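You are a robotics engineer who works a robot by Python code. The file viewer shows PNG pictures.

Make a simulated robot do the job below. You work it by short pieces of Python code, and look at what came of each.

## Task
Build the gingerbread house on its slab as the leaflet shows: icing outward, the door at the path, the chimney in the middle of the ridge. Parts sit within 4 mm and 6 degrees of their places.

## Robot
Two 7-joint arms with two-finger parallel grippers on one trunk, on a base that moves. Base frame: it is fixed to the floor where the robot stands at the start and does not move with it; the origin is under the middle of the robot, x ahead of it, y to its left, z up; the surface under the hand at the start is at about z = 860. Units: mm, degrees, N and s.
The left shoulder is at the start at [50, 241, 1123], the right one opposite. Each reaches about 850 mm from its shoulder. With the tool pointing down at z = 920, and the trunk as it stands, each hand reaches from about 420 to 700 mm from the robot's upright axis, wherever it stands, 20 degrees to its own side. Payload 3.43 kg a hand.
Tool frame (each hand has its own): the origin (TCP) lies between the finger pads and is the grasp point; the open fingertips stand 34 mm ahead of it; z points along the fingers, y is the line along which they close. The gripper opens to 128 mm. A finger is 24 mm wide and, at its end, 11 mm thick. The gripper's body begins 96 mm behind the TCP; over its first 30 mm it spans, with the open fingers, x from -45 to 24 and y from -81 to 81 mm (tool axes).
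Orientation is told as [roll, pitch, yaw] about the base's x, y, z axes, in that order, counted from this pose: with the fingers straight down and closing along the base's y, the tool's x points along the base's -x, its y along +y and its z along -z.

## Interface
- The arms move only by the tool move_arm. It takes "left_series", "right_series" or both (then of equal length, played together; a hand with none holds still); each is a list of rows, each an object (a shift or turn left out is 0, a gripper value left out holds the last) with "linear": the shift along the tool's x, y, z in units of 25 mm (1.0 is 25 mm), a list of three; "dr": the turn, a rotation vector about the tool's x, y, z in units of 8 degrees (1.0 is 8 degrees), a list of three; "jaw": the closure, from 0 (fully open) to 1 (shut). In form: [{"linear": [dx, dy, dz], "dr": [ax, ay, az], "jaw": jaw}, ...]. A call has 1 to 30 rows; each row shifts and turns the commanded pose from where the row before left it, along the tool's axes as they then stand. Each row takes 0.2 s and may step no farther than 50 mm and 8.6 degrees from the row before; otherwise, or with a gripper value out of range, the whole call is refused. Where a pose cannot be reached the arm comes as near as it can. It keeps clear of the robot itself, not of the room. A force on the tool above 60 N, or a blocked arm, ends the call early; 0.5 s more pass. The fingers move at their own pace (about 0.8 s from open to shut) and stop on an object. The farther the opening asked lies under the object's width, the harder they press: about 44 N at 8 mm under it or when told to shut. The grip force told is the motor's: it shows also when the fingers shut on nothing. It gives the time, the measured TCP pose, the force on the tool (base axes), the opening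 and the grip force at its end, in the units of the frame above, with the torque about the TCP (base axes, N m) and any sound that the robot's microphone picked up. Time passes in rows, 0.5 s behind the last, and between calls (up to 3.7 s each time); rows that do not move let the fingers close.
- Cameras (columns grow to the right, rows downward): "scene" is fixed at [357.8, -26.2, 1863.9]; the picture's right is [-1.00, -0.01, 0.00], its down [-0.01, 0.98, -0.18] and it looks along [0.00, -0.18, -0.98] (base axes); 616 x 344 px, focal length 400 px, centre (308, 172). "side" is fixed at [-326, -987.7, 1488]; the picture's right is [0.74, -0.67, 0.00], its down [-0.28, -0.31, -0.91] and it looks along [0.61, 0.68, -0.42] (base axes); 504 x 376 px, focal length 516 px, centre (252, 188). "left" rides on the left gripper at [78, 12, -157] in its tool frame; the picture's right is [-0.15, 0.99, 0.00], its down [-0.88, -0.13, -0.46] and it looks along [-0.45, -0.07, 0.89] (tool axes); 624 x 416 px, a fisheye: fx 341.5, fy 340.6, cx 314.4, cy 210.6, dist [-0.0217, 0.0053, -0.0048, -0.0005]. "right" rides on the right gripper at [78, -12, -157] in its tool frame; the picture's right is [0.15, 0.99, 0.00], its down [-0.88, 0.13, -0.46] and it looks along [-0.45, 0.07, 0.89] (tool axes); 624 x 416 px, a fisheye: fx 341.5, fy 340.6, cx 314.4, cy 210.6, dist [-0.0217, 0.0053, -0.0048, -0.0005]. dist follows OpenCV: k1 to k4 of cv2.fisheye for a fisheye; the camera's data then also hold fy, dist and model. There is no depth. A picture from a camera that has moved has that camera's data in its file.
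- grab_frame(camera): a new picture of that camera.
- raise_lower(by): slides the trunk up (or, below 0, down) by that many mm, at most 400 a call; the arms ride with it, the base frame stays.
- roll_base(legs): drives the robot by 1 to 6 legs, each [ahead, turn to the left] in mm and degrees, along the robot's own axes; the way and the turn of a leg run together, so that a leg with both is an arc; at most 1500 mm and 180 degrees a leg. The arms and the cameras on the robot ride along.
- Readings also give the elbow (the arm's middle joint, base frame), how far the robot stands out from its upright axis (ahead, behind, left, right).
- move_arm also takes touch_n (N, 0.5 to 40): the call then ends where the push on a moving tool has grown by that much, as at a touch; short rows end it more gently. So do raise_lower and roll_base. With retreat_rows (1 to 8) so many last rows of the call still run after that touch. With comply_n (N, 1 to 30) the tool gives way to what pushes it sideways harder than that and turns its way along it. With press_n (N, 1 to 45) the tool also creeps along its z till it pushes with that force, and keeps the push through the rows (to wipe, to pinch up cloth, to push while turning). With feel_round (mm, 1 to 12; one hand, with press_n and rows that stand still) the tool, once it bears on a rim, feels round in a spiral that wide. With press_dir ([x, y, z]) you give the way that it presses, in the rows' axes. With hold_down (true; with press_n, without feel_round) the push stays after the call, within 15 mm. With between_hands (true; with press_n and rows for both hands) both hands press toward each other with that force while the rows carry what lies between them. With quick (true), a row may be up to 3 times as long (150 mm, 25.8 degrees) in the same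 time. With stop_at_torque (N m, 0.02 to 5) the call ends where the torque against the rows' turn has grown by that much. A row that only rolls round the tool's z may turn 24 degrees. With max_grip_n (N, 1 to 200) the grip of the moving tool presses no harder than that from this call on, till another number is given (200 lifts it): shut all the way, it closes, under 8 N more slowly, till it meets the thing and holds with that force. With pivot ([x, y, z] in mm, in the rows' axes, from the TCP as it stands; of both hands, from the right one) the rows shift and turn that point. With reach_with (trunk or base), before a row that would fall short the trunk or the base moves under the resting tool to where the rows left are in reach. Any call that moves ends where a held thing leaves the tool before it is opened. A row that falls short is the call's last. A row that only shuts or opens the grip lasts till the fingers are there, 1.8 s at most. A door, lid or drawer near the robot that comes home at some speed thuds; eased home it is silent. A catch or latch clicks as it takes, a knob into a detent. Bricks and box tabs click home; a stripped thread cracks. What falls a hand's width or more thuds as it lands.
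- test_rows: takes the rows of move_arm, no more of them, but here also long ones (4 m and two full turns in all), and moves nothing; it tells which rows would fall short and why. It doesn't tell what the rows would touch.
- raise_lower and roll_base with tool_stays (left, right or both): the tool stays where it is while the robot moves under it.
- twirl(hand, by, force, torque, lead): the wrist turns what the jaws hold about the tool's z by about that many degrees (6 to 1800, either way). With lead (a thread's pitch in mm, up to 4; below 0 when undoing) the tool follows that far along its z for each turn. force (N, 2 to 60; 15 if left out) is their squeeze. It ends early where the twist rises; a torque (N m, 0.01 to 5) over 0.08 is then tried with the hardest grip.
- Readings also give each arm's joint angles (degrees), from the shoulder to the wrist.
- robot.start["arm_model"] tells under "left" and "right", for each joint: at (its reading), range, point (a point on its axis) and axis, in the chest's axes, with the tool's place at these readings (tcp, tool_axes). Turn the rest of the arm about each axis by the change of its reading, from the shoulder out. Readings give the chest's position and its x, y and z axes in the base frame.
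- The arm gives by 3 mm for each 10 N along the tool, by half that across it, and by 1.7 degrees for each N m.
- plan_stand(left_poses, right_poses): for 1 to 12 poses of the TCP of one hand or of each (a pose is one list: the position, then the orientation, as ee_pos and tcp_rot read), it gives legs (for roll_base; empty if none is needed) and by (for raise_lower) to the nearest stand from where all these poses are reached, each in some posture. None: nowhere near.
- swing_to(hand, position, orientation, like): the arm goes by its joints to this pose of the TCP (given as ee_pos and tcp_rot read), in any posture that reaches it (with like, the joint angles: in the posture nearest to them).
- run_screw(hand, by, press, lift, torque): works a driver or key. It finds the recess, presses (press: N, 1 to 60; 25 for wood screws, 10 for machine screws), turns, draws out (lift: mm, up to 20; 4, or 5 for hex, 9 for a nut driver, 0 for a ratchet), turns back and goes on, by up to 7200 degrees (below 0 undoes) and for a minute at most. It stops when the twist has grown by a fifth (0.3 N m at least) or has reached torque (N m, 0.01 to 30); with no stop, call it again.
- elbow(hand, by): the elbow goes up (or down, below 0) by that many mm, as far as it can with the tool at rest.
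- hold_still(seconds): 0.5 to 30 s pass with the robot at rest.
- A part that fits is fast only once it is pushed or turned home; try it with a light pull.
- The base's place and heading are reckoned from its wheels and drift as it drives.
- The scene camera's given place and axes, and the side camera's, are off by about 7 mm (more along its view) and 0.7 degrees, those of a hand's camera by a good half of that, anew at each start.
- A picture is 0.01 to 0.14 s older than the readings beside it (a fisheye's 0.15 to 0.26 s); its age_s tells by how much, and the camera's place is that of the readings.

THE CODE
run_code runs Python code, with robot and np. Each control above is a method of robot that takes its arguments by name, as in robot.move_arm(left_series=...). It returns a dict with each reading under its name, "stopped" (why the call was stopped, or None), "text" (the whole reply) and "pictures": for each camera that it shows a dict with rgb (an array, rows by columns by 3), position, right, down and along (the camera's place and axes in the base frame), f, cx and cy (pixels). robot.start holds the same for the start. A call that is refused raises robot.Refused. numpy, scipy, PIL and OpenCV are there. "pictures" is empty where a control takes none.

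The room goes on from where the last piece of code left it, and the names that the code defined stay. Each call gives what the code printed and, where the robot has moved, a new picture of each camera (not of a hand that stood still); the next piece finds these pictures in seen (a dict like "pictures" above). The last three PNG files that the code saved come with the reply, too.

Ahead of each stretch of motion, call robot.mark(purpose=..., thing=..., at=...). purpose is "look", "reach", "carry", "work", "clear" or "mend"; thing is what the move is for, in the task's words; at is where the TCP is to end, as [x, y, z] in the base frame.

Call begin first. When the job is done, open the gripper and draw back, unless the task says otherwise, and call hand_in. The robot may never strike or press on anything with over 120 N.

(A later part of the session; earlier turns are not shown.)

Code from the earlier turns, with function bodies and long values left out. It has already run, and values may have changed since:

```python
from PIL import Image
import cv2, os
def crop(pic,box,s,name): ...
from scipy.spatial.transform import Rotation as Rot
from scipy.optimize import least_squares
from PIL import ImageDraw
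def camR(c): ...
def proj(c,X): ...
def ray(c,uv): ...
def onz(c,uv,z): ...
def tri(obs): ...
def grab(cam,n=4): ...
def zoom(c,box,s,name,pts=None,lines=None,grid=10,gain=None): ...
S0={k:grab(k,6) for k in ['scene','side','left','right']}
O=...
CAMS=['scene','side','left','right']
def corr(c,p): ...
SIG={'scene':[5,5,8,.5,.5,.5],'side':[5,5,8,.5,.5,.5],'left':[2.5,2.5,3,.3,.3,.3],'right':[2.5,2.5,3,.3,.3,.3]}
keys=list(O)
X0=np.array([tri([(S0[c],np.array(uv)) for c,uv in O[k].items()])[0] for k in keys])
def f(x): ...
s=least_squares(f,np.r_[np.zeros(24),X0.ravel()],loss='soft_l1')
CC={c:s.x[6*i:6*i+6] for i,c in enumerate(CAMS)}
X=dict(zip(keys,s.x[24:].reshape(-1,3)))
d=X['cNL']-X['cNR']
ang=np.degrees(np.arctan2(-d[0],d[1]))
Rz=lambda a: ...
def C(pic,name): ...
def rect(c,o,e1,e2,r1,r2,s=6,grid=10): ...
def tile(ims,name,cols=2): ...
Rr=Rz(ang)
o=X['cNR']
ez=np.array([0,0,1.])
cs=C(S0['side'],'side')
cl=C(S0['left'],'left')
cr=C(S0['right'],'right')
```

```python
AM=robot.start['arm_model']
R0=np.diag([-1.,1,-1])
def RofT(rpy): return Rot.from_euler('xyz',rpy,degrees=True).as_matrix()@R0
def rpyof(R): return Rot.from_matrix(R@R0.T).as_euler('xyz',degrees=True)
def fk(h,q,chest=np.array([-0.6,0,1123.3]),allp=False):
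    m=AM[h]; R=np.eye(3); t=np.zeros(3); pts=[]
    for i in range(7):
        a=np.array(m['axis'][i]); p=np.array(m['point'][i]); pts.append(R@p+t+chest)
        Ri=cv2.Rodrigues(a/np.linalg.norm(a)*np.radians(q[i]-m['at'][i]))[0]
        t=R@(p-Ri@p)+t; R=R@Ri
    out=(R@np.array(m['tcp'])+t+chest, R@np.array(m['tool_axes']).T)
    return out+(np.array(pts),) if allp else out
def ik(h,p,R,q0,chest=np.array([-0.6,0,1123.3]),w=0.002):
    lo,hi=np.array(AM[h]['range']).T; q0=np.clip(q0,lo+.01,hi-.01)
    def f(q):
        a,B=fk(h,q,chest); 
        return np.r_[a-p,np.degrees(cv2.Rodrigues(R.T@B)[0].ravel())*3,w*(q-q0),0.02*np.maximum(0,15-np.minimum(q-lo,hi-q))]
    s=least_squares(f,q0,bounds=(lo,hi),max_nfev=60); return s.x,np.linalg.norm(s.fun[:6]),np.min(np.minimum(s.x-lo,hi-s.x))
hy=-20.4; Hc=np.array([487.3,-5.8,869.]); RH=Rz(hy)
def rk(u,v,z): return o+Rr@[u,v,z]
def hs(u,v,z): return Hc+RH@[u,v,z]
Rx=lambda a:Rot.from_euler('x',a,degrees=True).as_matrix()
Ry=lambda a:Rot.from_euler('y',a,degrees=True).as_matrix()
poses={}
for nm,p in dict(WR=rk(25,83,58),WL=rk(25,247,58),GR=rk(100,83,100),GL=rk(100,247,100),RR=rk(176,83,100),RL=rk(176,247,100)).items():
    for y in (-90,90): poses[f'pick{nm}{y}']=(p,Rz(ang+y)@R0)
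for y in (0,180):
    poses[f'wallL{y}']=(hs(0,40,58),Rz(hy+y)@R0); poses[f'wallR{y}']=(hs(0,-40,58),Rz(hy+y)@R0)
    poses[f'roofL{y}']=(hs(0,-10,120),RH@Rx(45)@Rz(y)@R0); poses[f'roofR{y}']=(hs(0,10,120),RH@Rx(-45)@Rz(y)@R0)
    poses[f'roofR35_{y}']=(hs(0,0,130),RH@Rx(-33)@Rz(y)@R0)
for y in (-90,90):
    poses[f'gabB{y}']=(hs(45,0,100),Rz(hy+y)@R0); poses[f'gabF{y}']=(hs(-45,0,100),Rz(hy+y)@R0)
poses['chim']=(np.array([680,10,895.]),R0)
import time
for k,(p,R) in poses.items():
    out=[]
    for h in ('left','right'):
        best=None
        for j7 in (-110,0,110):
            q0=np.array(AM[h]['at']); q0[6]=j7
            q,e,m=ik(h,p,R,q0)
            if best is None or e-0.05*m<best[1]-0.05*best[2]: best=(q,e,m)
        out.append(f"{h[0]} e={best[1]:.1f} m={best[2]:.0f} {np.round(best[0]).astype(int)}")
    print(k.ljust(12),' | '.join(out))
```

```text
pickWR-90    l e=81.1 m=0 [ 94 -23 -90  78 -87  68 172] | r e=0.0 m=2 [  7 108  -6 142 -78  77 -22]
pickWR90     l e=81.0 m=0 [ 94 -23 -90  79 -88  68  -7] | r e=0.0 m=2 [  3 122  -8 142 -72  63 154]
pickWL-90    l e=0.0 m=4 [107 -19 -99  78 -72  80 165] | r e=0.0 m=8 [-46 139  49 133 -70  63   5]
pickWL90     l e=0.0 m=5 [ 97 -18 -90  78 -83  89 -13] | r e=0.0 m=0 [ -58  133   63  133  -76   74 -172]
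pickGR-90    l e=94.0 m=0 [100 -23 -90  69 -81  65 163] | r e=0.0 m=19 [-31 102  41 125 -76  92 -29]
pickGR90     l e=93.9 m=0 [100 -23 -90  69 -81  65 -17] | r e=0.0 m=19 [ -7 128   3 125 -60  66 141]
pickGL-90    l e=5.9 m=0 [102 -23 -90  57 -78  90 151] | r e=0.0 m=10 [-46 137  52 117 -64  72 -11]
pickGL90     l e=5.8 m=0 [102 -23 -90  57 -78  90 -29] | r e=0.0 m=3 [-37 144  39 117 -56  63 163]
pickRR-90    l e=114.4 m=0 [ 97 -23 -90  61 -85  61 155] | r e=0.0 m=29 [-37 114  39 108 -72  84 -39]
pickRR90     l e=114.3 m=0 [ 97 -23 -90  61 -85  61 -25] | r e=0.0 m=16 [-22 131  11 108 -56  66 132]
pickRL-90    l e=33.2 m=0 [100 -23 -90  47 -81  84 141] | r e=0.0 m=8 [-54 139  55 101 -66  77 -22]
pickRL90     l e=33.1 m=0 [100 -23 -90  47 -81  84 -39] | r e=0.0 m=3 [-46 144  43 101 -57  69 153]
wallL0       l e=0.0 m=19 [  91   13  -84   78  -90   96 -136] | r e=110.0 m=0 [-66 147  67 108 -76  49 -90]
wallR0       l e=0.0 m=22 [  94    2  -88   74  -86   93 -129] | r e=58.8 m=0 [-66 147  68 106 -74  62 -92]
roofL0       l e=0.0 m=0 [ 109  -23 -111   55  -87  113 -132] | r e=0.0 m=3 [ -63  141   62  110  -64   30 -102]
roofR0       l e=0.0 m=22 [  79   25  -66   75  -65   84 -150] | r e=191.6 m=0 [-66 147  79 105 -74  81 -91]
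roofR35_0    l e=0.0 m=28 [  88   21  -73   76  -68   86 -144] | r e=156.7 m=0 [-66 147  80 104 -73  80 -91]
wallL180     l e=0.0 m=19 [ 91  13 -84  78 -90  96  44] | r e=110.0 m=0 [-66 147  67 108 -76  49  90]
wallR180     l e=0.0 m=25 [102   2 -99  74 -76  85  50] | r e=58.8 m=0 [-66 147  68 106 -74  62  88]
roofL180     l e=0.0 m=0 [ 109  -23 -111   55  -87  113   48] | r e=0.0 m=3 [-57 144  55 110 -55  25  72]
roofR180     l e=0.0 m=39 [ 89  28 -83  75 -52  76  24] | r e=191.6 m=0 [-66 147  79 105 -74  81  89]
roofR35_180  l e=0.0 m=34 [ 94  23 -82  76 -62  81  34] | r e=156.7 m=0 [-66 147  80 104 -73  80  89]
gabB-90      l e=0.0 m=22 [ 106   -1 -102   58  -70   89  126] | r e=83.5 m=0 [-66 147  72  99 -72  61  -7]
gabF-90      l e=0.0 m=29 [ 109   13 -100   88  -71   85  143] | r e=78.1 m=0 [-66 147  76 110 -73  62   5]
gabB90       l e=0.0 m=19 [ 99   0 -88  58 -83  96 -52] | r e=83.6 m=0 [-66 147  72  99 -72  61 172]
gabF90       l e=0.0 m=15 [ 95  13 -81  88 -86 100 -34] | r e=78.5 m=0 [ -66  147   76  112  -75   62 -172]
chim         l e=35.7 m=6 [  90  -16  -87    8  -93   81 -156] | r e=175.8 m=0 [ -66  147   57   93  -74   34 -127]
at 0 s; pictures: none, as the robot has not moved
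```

```python
def evalstand(h,x,y,hd,dz,names,q0):
    Rb=Rz(hd); b=np.array([x,y,dz]); res={}
    for k in names:
        p,R=poses[k]; pl=Rb.T@(p-b); Rl=Rb.T@R
        best=None
        for j7 in (-90,90):
            qq=np.array(q0,float); qq[6]=j7
            q,e,m=ik(h,pl,Rl,qq)
            lo,hi=np.array(AM[h]['range']).T; m=np.min(np.minimum(q-lo,hi-q)[:6])
            if best is None or e-0.05*m<best[1]-0.05*best[2]: best=(q,e,m)
        res[k]=best
    return res
names=['pickWR90','pickWL90','pickRR90','wallL0','roofL0','roofR0','gabF90','chim']
print(names)
t0=time.time()
for hd in (-30,-35,-40,-45):
  for dz in (0,80):
    r=evalstand('left',0,0,hd,dz,names,[95,13,-84,78,-80,90,0])
    print('L',hd,dz,[(round(v[1]),round(v[2])) for v in r.values()])
names2=['pickWR-90','pickWL-90','pickRR-90','wallL0','roofL0','roofR0','gabF-90','chim']
for hd,bk in ((20,0),(30,0),(30,-80),(40,-80)):
    r=evalstand('right',bk*np.cos(np.radians(hd)),bk*np.sin(np.radians(hd)),hd,50,names2,[-20,110,30,110,-60,80,0])
    print('R',hd,bk,[(round(v[1]),round(v[2])) for v in r.values()])
print(time.time()-t0)
```

```text
['pickWR90', 'pickWL90', 'pickRR90', 'wallL0', 'roofL0', 'roofR0', 'gabF90', 'chim']
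L -30 0 [(0, 8), (0, 28), (10, 0), (0, 23), (0, 6), (0, 35), (0, 24), (0, 27)]
L -30 80 [(0, 8), (0, 28), (8, 0), (0, 29), (0, 6), (0, 36), (0, 22), (0, 38)]
L -35 0 [(0, 15), (0, 26), (0, 5), (0, 22), (0, 6), (0, 31), (0, 20), (0, 27)]
L -35 80 [(0, 15), (0, 28), (0, 7), (0, 27), (0, 6), (0, 32), (0, 17), (0, 36)]
L -40 0 [(0, 21), (0, 26), (0, 17), (0, 21), (0, 6), (0, 28), (0, 16), (0, 27)]
L -40 80 [(0, 21), (0, 28), (0, 18), (0, 23), (0, 6), (0, 28), (0, 13), (0, 37)]
L -45 0 [(0, 28), (0, 23), (0, 22), (0, 19), (0, 6), (0, 25), (0, 12), (0, 28)]
L -45 80 [(0, 28), (0, 23), (0, 27), (0, 19), (0, 6), (0, 26), (0, 9), (0, 38)]
R 20 0 [(25, 0), (18, 0), (0, 22), (19, 0), (0, 15), (100, 0), (0, 0), (70, 0)]
R 30 0 [(30, 0), (40, 0), (0, 17), (0, 0), (0, 7), (51, 0), (0, 12), (20, 0)]
R 30 -80 [(14, 0), (0, 1), (0, 27), (4, 0), (0, 23), (86, 0), (0, 5), (67, 0)]
R 40 -80 [(26, 0), (20, 0), (0, 15), (0, 2), (0, 14), (40, 0), (0, 17), (23, 0)]
7.041215896606445
at 0 s; pictures: none, as the robot has not moved
```

```python
robot.mark(purpose='reach',thing='side wall',at=[float(x) for x in rk(25,83,58)])
r=robot.roll_base(legs=[[0,-40]])
print(r['text'])
```

```text
time: 2.3
left_ee_pos: [269.8, -255.8, 1171.1]
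left_tcp_rot: [-0.1, 0.0, -38.2]
left_wrist_force: [0.5, -0.3, -0.2]
left_wrist_torque: [0.0, 0.01, 0.02]
left_opening: 128.2
left_gripper_force: 0.1
left_joint angles: [117.4, 1.3, -69.9, 74.7, -66.6, 115.2, -96.3]
left_elbow: [396.9, -18.5, 1269.4]
right_ee_pos: [78.7, -433.9, 1134.0]
right_tcp_rot: [0.0, -0.1, -38.3]
right_wrist_force: [0.7, -0.3, -0.5]
right_wrist_torque: [0.02, 0.01, -0.05]
right_opening: 128.0
right_gripper_force: 0.1
right_joint angles: [-6.6, 130.1, 35.8, 111.5, -43.4, 95.1, -140.6]
right_elbow: [-218.6, -425.4, 1328.9]
trunk travel left (down, up): [-294.0, 107.0]
robot x, y, heading: [0.8, -1.2, -38.4]
stands out: [415.0, 280.0, 299.0, 545.0]
chest position: [-0.2, 0.2, 1123.3]
chest axes: [[0.7858, -0.6185, -0.0001], [0.6185, 0.7858, -0.0004], [0.0004, 0.0002, 1.0]]
at 2 s; pictures: scene, right, left, side
```

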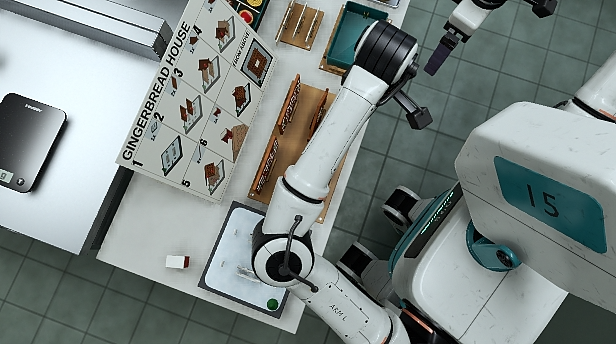

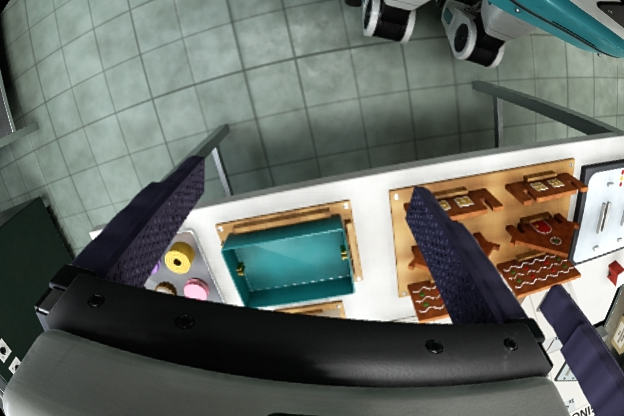

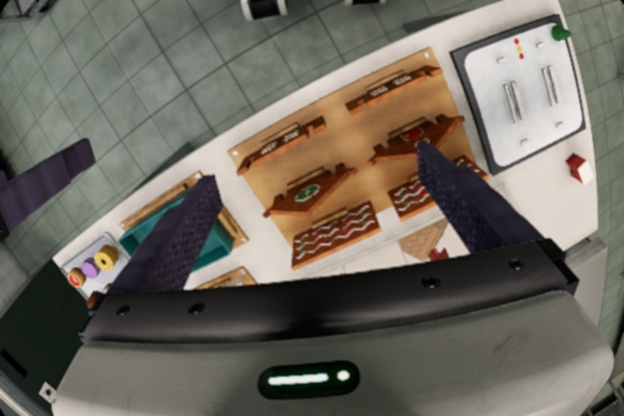

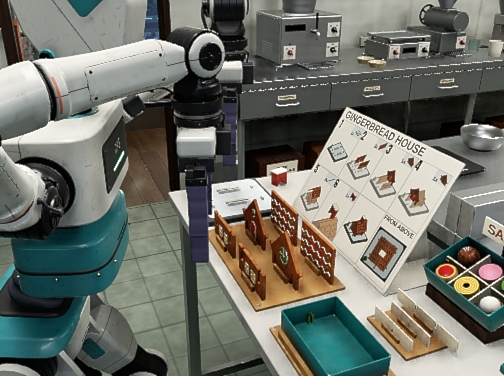

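```python
last=r
S1={k:grab(k,5) for k in ['scene','side','left','right']}
from scipy.spatial import cKDTree
from scipy.ndimage import map_coordinates, gaussian_filter
PR={}  # name -> [value, prior, sigma]
def addp(n,v,s): PR[n]=[float(v),float(v),float(s)]
for c in CAMS:
    for i in range(6): addp(f'{c}{i}',0,SIG[c][i]); PR[f'{c}{i}'][0]=CC[c][i]
for n,s_ in zip(('bx','by','ba'),(4,4,1.5)): addp(n,0,s_)
rc=rk(100,165,0)
for n,v,s_ in [('rx',rc[0],20),('ry',rc[1],20),('rz',862,10),('ra',ang,3),('rD',100,2),('rW',165,2),
  ('hx',Hc[0],20),('hy',Hc[1],20),('hz',869,10),('ha',hy,3),('hD',105,3),('hW',110,3),('hT',12,2),
  ('t',7.5,1),('wL',65,2),('wH',59,3),('wS',44.5,1),('wSw',5,.5),('wSd',29,2),
  ('gW',57.5,2),('gH',105,3),('gS',40,1),('gSw',5,.5),('gSd',30,2),('gE',61,2),('gEz',44,3),('gk',9,2),('gkw',6,1),
  ('fL',68,2),('fH',85,3),('ft',7.5,1),('cS',40,1),('cL',30,2),('cg',5,1),('cw',4,1),('cH',8,3),('eS',67,2)]: addp(n,v,s_)
RACK=dict(WR=(-75,-82),WL=(-75,82),GR=(0,-82),GL=(0,82),RR=(76,-82),RL=(76,82))
def addpose(n,v,s_): 
    for i in range(6): addp(f'{n}_{i}',v[i],s_[i])
for k,(u,v) in RACK.items(): addpose(k+'r',[u,v,0,0,0,0],[2,3,.1,.05,1,1])
def vals(): return {k:v[0] for k,v in PR.items()}
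def rv(a): return cv2.Rodrigues(np.radians(np.array(a,float)))[0]
def pose(p,n): return np.array([p[f'{n}_{i}'] for i in range(3)]),rv([p[f'{n}_{i}'] for i in (3,4,5)])
def mul(A,B): return A[0]+A[1]@B[0],A[1]@B[1]
def inv(A): return -A[1].T@A[0],A[1].T
def Frack(p): return np.array([p['rx'],p['ry'],p['rz']]),rv([0,0,p['ra']])
def Fh(p): return np.array([p['hx'],p['hy'],p['hz']]),rv([0,0,p['ha']])
# part frame: x = thickness (icing on -x), y = length, z up
def outline(p,k):
    if k[0]=='W':
        h=[(p['wL'],0),(p['wL'],p['wH']),(p['wS']+p['wSw'],p['wH']),(p['wS']+p['wSw'],p['wSd']),(p['wS']-p['wSw'],p['wSd']),(p['wS']-p['wSw'],p['wH'])]
        return np.array(h+[(-a,b) for a,b in h[::-1]]),p['t']
    if k[0]=='G':
        e=np.array([p['gE'],p['gEz']]); d=e-[0,p['gH']]; d/=np.linalg.norm(d); n=np.array([-d[1],d[0]])
        a=e+n*p['gk']; b=a+d*p['gkw']; c_=b-n*(b[0]-p['gW'])/n[0]
        h=[(p['gS']-p['gSw'],0),(p['gS']-p['gSw'],p['gSd']),(p['gS']+p['gSw'],p['gSd']),(p['gS']+p['gSw'],0),(p['gW'],0),tuple(c_),tuple(b),tuple(a),tuple(e)]
        return np.array(h+[(0,p['gH'])]+[(-a,b) for a,b in h[::-1]]),p['t']
    if k[0]=='R': return np.array([(p['fL'],0),(p['fL'],p['fH']),(-p['fL'],p['fH']),(-p['fL'],0)]),p['ft']
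def box(F,c,hx_,hy_,z0,z1): return (mul(F,(np.array([c[0],c[1],0.]),np.eye(3))),np.array([(hy_,z0),(hy_,z1),(-hy_,z1),(-hy_,z0)]),2*hx_)
def vdelta(p,V):
    n=V['name']
    if n+'_0' not in p: return np.zeros(3),np.eye(3)
    t,R=pose(p,n); c0=V['tcp'][0]; return c0+t-R@c0,R
def vtool(p,V): return mul(vdelta(p,V),V['tcp'])
def vcam(p,V):
    c=corr(V['pic'],np.array([p[f"{V['cam']}{i}"] for i in range(6)])); T=(c['position'],np.array([c['right'],c['down'],c['along']]).T)
    T=mul(vdelta(p,V),T)
    if V['old']: T=mul((np.array([p['bx'],p['by'],0]),rv([0,0,p['ba']])),T)
    c['position']=T[0]; c['right'],c['down'],c['along']=T[1].T; return c
def partF(p,k,st,V=None):
    base=Frack(p) if st[0]=='r' else Fh(p) if st[0]=='h' else vtool(p,V)
    return mul(base,pose(p,k+st))
def prisms(p,V):
    out={'rack':box(Frack(p),(0,0),p['rD'],p['rW'],-4,0),'slab':box(Fh(p),(0,0),p['hD'],p['hW'],-p['hT'],0)}
    for k,st in V['state'].items():
        if st: out[k]=(partF(p,k,st,V),)+outline(p,k)
    for k,(u,v) in RACK.items():
        for s_ in (-1,1): out[f'x{k}{s_}']=box(Frack(p),(u+s_*8,v),3.5,32,0,11)
    for a in (-1,1):
        for b in (-1,1):
            out[f'c{a}{b}']=box(Fh(p),(0,a*p['cS']+b*(p['cg']+p['cw']/2)),p['cL'],p['cw']/2,0,p['cH'])
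            out[f'e{a}{b}']=box(Fh(p),(b*(p['eS']+2),a*p['cS']),2,7,0,p['cH'])
    return out
def edges(pr):
    F,poly,t=pr; n=len(poly)
    A=np.c_[np.full(n,-t/2),poly]@F[1].T+F[0]; B=np.c_[np.full(n,t/2),poly]@F[1].T+F[0]
    return np.r_[A,B,A],np.r_[np.roll(A,-1,0),np.roll(B,-1,0),B]
def alledges(prs):
    E=[edges(v) for v in prs.values()]
    return np.vstack([e[0] for e in E]),np.vstack([e[1] for e in E]),np.concatenate([[k]*len(e[0]) for k,e in zip(prs,E)])
def inpoly(P_,poly):
    x,y=P_.T; ins=np.zeros(len(P_),bool)
    for (a,b),(c,d) in zip(poly,np.roll(poly,-1,0)):
        if b!=d: ins^=((b>y)!=(d>y))&(x<(c-a)*(y-b)/(d-b)+a)
    return ins
def visible(prs,cp,Xs):
    vis=np.ones(len(Xs),bool)
    for F,poly,t in prs.values():
        Q=(Xs-F[0])@F[1]; D=(cp-Xs)@F[1]; D/=np.linalg.norm(D,axis=1)[:,None]
        with np.errstate(all='ignore'):
            for x in (-t/2,t/2):
                s_=(x-Q[:,0])/D[:,0]; vis&=~((s_>.05)&inpoly((Q+D*s_[:,None])[:,1:],poly))
            for a,b in zip(poly,np.roll(poly,-1,0)):
                e=b-a; n=np.array([-e[1],e[0]]); s_=((a-Q[:,1:])@n)/(D[:,1:]@n); H=Q+D*s_[:,None]; w=((H[:,1:]-a)@e)/(e@e)
                vis&=~((s_>.05)&(abs(H[:,0])<t/2)&(w>0)&(w<1))
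    return vis
def samples(p,V,step=2.5):
    c=vcam(p,V); prs=prisms(p,V); A,B,N=alledges(prs); L=np.linalg.norm(proj(c,A)-proj(c,B),axis=1)
    I=[];S=[]
    for i,l in enumerate(L):
        n=int(np.clip(l/step,1,600)); I+=[i]*n; S+=list((np.arange(n)+.5)/n)
    I=np.array(I);S=np.array(S); Xs=A[I]+(B-A)[I]*S[:,None]; uv=proj(c,Xs); h,w=V['pic']['rgb'].shape[:2]
    ok=(uv[:,0]>4)&(uv[:,0]<w-5)&(uv[:,1]>4)&(uv[:,1]<h-5)&((Xs-c['position'])@c['along']>20)
    I,S,Xs,uv=I[ok],S[ok],Xs[ok],uv[ok]
    ok=visible(prs,c['position'],Xs); I,S,Xs,uv=I[ok],S[ok],Xs[ok],uv[ok]
    d=proj(c,Xs+(B-A)[I]*1e-3)-uv; d/=np.linalg.norm(d,axis=1)[:,None]+1e-12
    return I,S,uv,np.c_[-d[:,1],d[:,0]],N[I]
def match(p,V,rng=2.5,sep=3.2):
    I,S,uv,n,N=samples(p,V); I2,_,uv2,_,_=samples(p,V,.7); tr=cKDTree(uv2)
    ok=np.array([np.all(I2[j]==i) for i,j in zip(I,tr.query_ball_point(uv,sep))])
    ok&=np.array([k[0] not in 'xce' and k not in V.get('skip',()) for k in N])
    ok&=~V['mask'][np.round(uv[:,1]).astype(int),np.round(uv[:,0]).astype(int)]
    I,S,uv,n,N=I[ok],S[ok],uv[ok],n[ok],N[ok]
    ts=np.arange(-rng-.5,rng+.51,.125); Q=uv[:,None,:]+n[:,None,:]*ts[None,:,None]; tn=np.c_[n[:,1],-n[:,0]]
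    prof=0
    for k in (-1,0,1):
        Qk=Q+k*tn[:,None,:]; prof=prof+np.stack([map_coordinates(V['sm'][ch],[Qk[...,1],Qk[...,0]],order=3,prefilter=False) for ch in range(3)],-1)/3
    g=np.linalg.norm(prof[:,8:]-prof[:,:-8],axis=2); tm=ts[4:-4]; j=g.argmax(1); gm=g.max(1)
    ok=(j>0)&(j<len(tm)-1)&(gm>14)
    cnt=np.bincount(I[ok],minlength=I.max()+1 if len(I) else 1)
    V['m']=(I[ok],S[ok],(uv+n*tm[j][:,None])[ok],n[ok],N[ok],1/np.sqrt(0.3**2+0.25**2*cnt[I[ok]]))
def vres(p,V):
    c=vcam(p,V); r=[]
    if 'm' in V:
        I,S,uv,n,N,w=V['m']; A,B,_=alledges(prisms(p,V))
        e=np.sum((proj(c,A[I]+(B-A)[I]*S[:,None])-uv)*n,1); V['e']=e
        r.append(np.sign(e)*np.sqrt(np.log1p((e/.7)**2))*.7*w)
    for fn,uv,sg in V.get('pts',[]): r.append((proj(c,fn(p))[0]-uv)/sg)
    return np.concatenate(r) if r else np.zeros(0)
VIEWS={}
def addview(name,cam,pic,state,rd=None,old=False,mask=(),skip=()):
    V=dict(name=name,cam=cam,pic=pic,state=dict(state),old=old or cam in('scene','side'),skip=skip,pts=[])
    if rd is not None:
        V['tcp']=(np.array(rd[cam+'_ee_pos']),RofT(rd[cam+'_tcp_rot'])); addpose(name,[0]*6,[.4,.4,.4,.08,.08,.08])
    m=np.zeros(pic['rgb'].shape[:2],np.uint8)
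    for pl in mask: cv2.fillPoly(m,[np.array(pl,np.int32)],1)
    V['mask']=cv2.dilate(m,np.ones((7,7),np.uint8))>0
    V['sm']=[pic['rgb'][...,ch].astype(float) for ch in range(3)]
    VIEWS[name]=V; return V
EXTRA=[]
def solve(vs=None,free=None,iters=4):
    vs=[VIEWS[v] for v in (vs or VIEWS)]; free=[k for k in (free or PR)]
    allv=set(VIEWS); p=vals()
    for it in range(iters):
        H=np.diag([1/PR[k][2]**2 for k in free]); g=np.array([(p[k]-PR[k][1])/PR[k][2]**2 for k in free])
        for V in vs+[None]:
            fn=(lambda q:vres(q,V)) if V else (lambda q:np.array([e(q) for e in EXTRA]+[0.]))
            r0=fn(p); J=np.zeros((len(r0),len(free)))
            used=None if V is None else {V['name']}|{k+s_ for k,s_ in V['state'].items() if s_}
            for j,k in enumerate(free):
                if V is not None:
                    if '_' in k and k.rsplit('_',1)[0] not in used: continue
                    if k[:-1] in CAMS and k[:-1]!=V['cam']: continue
                q=dict(p); q[k]+=1e-3; J[:,j]=(fn(q)-r0)/1e-3
            H+=J.T@J; g+=J.T@r0
        d=-np.linalg.solve(H,g)
        for k,x in zip(free,d): p[k]+=x
    for k in free: PR[k][0]=p[k]
    global SD; SD=dict(zip(free,np.sqrt(np.diag(np.linalg.inv(H)))))
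    for V in vs: vres(p,V)
    return {V['name']:(len(V['e']),round(float(np.median(abs(V['e']))),2)) for V in vs if 'e' in V}
def over(name,box_,s,fn=None,gam=.8):
    V=VIEWS[name]; p=vals(); x0,y0,x1,y1=box_
    a=cv2.resize(V['pic']['rgb'][y0:y1,x0:x1].astype(np.float32),None,fx=s,fy=s,interpolation=cv2.INTER_CUBIC)
    im=Image.fromarray((255*(np.clip(a,0,255)/255)**gam).astype(np.uint8)); d=ImageDraw.Draw(im)
    for u,v in (samples(p,V,.8)[2]-[x0,y0]+.5)*s: d.ellipse([u-.6,v-.6,u+.6,v+.6],fill=(0,255,0))
    if 'm' in V:
        for u,v in (V['m'][2]-[x0,y0]+.5)*s: d.ellipse([u-1,v-1,u+1,v+1],fill=(0,0,255))
    if fn: im.save(fn)
    return im
def show(*pref):
    print('  '.join(f"{k}={v[0]:.2f}"+(f"±{SD[k]:.2f}" if k in SD else '') for k,v in PR.items() if k.startswith(pref)))
ST={k:'r' for k in RACK}
bodyL=[(80,330),(105,290),(300,277),(450,255),(550,237),(624,330),(624,416),(0,416)]
fL=[[(125,295),(160,230),(203,174),(216,174),(223,208),(185,290)],[(415,145),(428,140),(490,175),(540,240),(465,255),(417,180)]]
bodyR=[(35,305),(60,265),(200,297),(400,320),(540,320),(624,416),(0,416)]
fR=[[(65,265),(145,185),(195,153),(206,158),(205,192),(140,290)],[(412,185),(425,185),(470,225),(530,320),(450,320),(405,220)],[(545,290),(560,283),(624,360),(624,416),(580,416)]]
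addview('L0','left',S0['left'],ST,robot.start,True,[bodyL,*fL,[(0,180),(90,137),(96,162),(0,235)]])
addview('R0','right',S0['right'],ST,robot.start,True,[bodyR,*fR])
addview('L1','left',S1['left'],ST,last,False,[bodyL,*fL])
addview('R1','right',S1['right'],ST,last,False,[bodyR,*fR])
addview('D0','side',S0['side'],ST)
addview('C0','scene',S0['scene'],ST,mask=[[(297,60),(342,60),(342,122),(333,149),(315,149),(310,120),(297,93)],[(290,187),(309,187),(316,195),(335,230),(335,344),(285,344),(262,250),(270,214),(280,195)]])
def P3(F,f): return lambda p:F(p)[0]+F(p)[1]@np.array(f(p))
PT={'cNR':P3(Frack,lambda p:[-p['rD'],-p['rW'],0]),'cNL':P3(Frack,lambda p:[-p['rD'],p['rW'],0])}
for k,a,b in (('slabFL',1,1),('slabFR',1,-1),('slabNL',-1,1),('slabNR',-1,-1)): PT[k]=P3(Fh,lambda p,a=a,b=b:[a*p['hD'],b*p['hW'],0])
over('L1',(215,5,600,280),4,'a.png'); over('R1',(380,150,624,330),6,'b.png')
```

```text
at 2 s; pictures: a.png, b.png
```

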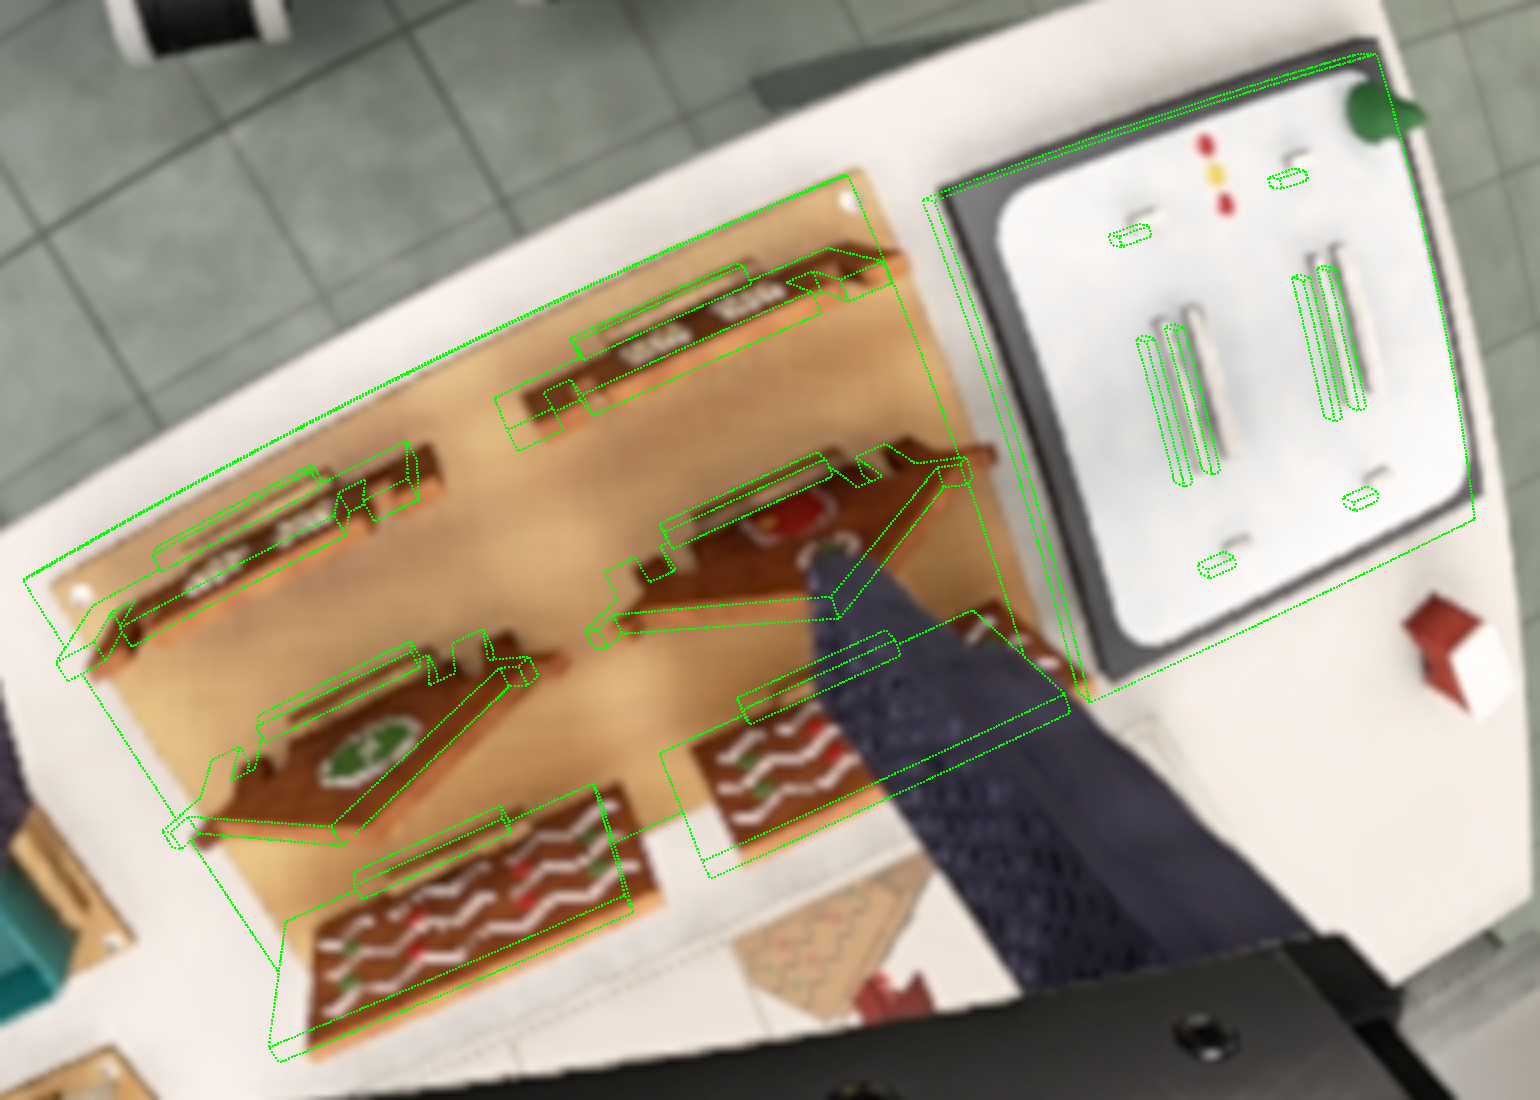

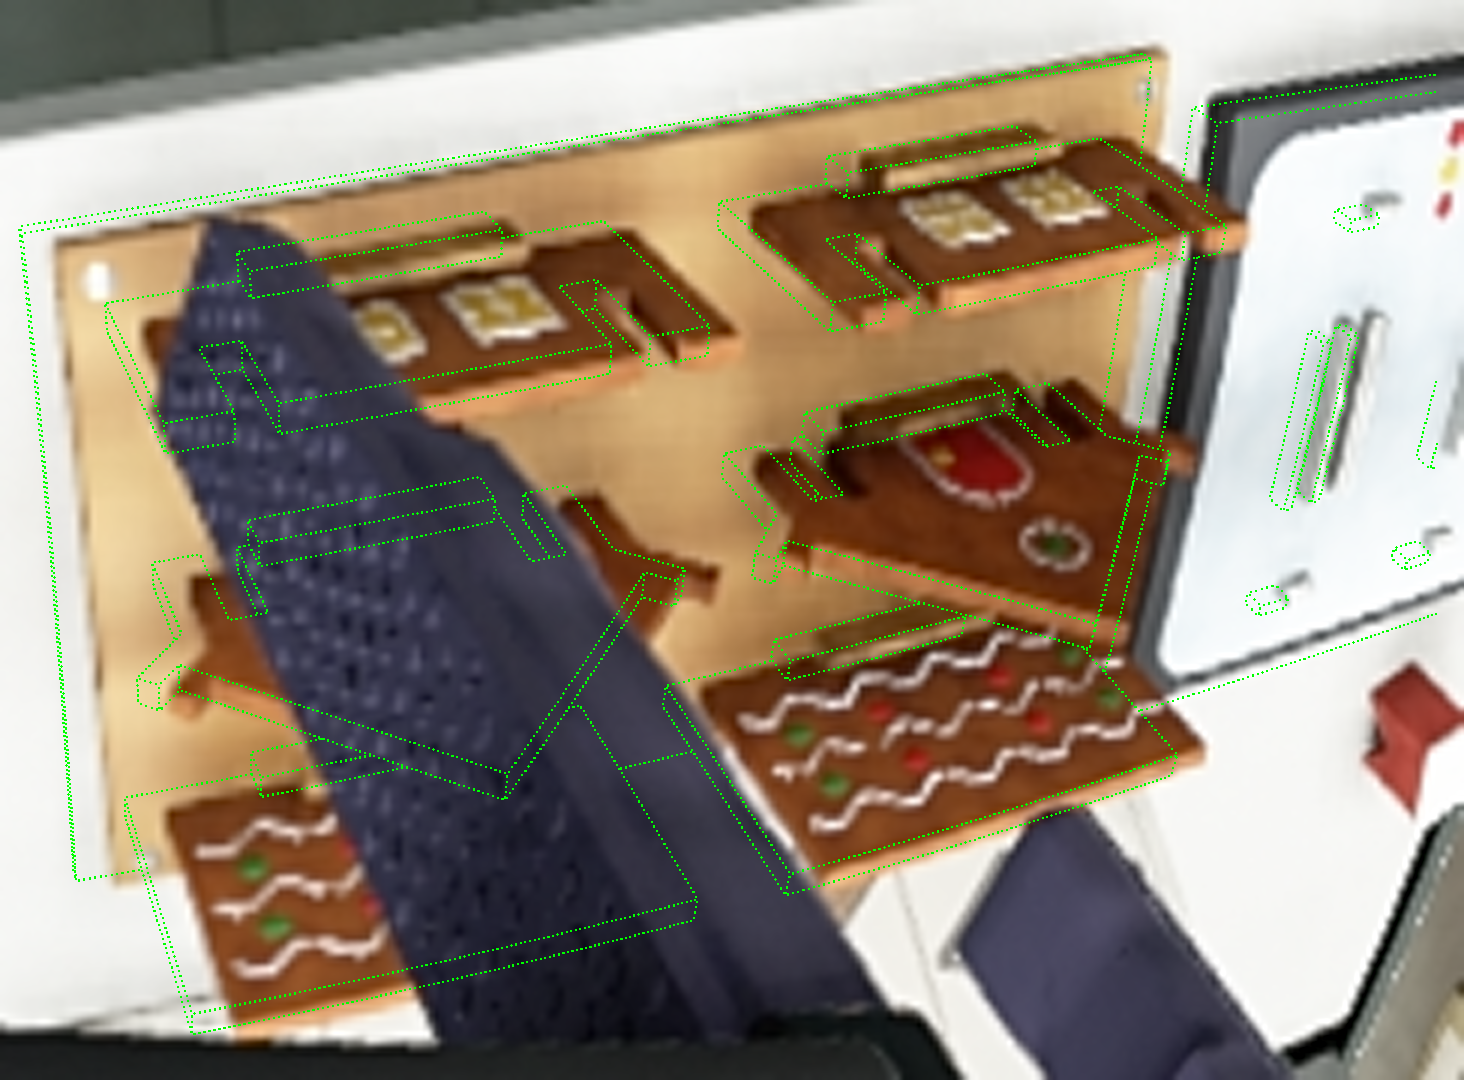

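```python
def zp(box_,s,x,y): return np.array([box_[0]+x/s-.5,box_[1]+y/s-.5])
addp('k1',-87,3);addp('k2',-75,3);addp('k3',-63,3);addp('kz',2.5,1.5);addp('kv',0,.3)
for i,n in enumerate(('red1','yel','red2')): PT[n]=P3(Fh,lambda p,i=i:[p[f'k{i+1}'],p['kv'],p['kz']])
for v,c in (('L0','left'),('R0','right'),('D0','side'),('C0','scene')):
    VIEWS[v]['pts']=[(PT[k],np.array(O[k][c]),1.) for k in PT if k in O and c in O[k]]
b=(215,5); VIEWS['L1']['pts']=[(PT[k],zp(b,4,*xy),1.) for k,xy in dict(cNR=(50,583),cNL=(863,169),red1=(1206,144),red2=(1226,204),slabFR=(1112,683),slabFL=(1483,496),slabNR=(945,190)).items()]
b=(380,150); VIEWS['R1']['pts']=[(PT[k],zp(b,6,*xy),1.) for k,xy in dict(cNR=(54,245),cNL=(1167,52),red2=(1444,205),slabNR=(1228,112)).items()]
solve(); show('b','h','r')
for rng in (2.5,2,1.5):
    p=vals()
    for V in VIEWS.values(): match(p,V,rng)
    print(solve(iters=2))
show(*'abcdefghijklmnopqrstuvwxyz','W','G','RR','RL')
over('L1',(215,5,600,280),4,'a.png'); over('R1',(380,150,624,330),6,'b.png'); over('R0',(165,10,560,290),4,'c.png')
```

```text
right0=2.38±2.04  right1=-2.39±2.06  right2=2.29±2.27  right3=0.24±0.25  right4=0.06±0.21  right5=-0.07±0.20  bx=-0.31±1.87  by=0.71±2.13  ba=1.18±0.20  rx=369.35±3.11  ry=-269.66±2.48  rz=859.35±3.16  ra=-18.20±0.28  rD=99.98±1.99  rW=165.08±0.97  hx=486.71±3.30  hy=5.36±2.98  hz=866.47±3.49  ha=-19.23±0.32  hD=104.90±0.84  hW=109.96±0.84  hT=12.00±2.00
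{'L0': (373, 0.13), 'R0': (568, 0.09), 'L1': (402, 0.11), 'R1': (166, 0.17), 'D0': (79, 0.16), 'C0': (146, 0.11)}
{'L0': (366, 0.13), 'R0': (570, 0.1), 'L1': (452, 0.1), 'R1': (190, 0.13), 'D0': (59, 0.17), 'C0': (139, 0.12)}
{'L0': (366, 0.12), 'R0': (545, 0.1), 'L1': (468, 0.11), 'R1': (182, 0.12), 'D0': (64, 0.14), 'C0': (137, 0.11)}
scene0=-0.93±4.27  scene1=-0.19±4.22  scene2=10.59±3.30  scene3=0.24±0.24  scene4=0.10±0.25  scene5=-0.09±0.20  side0=0.05±3.55  side1=2.99±3.53  side2=-4.80±5.23  side3=-0.06±0.15  side4=0.08±0.17  side5=-0.32±0.23  left0=-1.87±1.80  left1=5.38±1.76  left2=-3.82±1.95  left3=0.02±0.14  left4=0.21±0.12  left5=0.14±0.15  right0=3.28±1.75  right1=-3.16±1.71  right2=2.88±1.94  right3=0.24±0.13  right4=0.14±0.13  right5=-0.10±0.16  bx=0.71±1.51  by=1.06±1.58  ba=1.29±0.10  rx=368.89±2.20  ry=-267.74±2.05  rz=861.56±2.55  ra=-18.06±0.20  rD=99.76±0.44  rW=164.88±0.67  hx=485.17±2.62  hy=6.68±2.48  hz=868.72±2.64  ha=-19.13±0.22  hD=104.37±0.49  hW=109.84±0.50  hT=13.39±0.61  t=6.84±0.12  wL=64.40±0.39  wH=59.77±0.73  wS=44.81±0.46  wSw=4.65±0.38  wSd=29.00±2.00  gW=57.96±0.47  gH=106.41±1.07  gS=40.23±0.61  gSw=4.94±0.46  gSd=30.00±2.00  gE=62.84±0.81  gEz=43.02±0.90  gk=9.00±2.00  gkw=6.40±0.93  fL=67.87±0.35  fH=85.06±1.02  ft=6.58±0.22  cS=40.00±1.00  cL=30.00±2.00  cg=5.00±1.00  cw=4.00±1.00  cH=8.00±3.00  eS=67.00±2.00  WRr_0=-74.40±0.44  WRr_1=-81.94±0.59  WRr_2=0.00±0.10  WRr_3=0.00±0.05  WRr_4=-0.03±0.32  WRr_5=0.01±0.15  WLr_0=-74.45±0.44  WLr_1=82.40±0.52  WLr_2=0.01±0.10  WLr_3=0.00±0.05  WLr_4=-0.10±0.30  WLr_5=0.08±0.14  GRr_0=0.96±0.33  GRr_1=-82.19±0.48  GRr_2=0.00±0.10  GRr_3=-0.00±0.05  GRr_4=-0.15±0.28  GRr_5=0.09±0.17  GLr_0=0.87±0.35  GLr_1=82.25±0.49  GLr_2=0.00±0.10  GLr_3=0.00±0.05  GLr_4=-0.20±0.30  GLr_5=0.05±0.21  RRr_0=76.30±0.44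  RRr_1=-82.16±0.50  RRr_2=0.01±0.10  RRr_3=0.00±0.05  RRr_4=0.04±0.40  RRr_5=0.11±0.21  RLr_0=76.27±0.44  RLr_1=82.40±0.52  RLr_2=0.00±0.10  RLr_3=-0.00±0.05  RLr_4=-0.01±0.40  RLr_5=0.05±0.20  k1=-86.56±0.92  k2=-75.00±3.00  k3=-62.20±0.84  kz=3.27±0.90  kv=0.04±0.29
at 2 s; pictures: a.png, b.png, c.png
```

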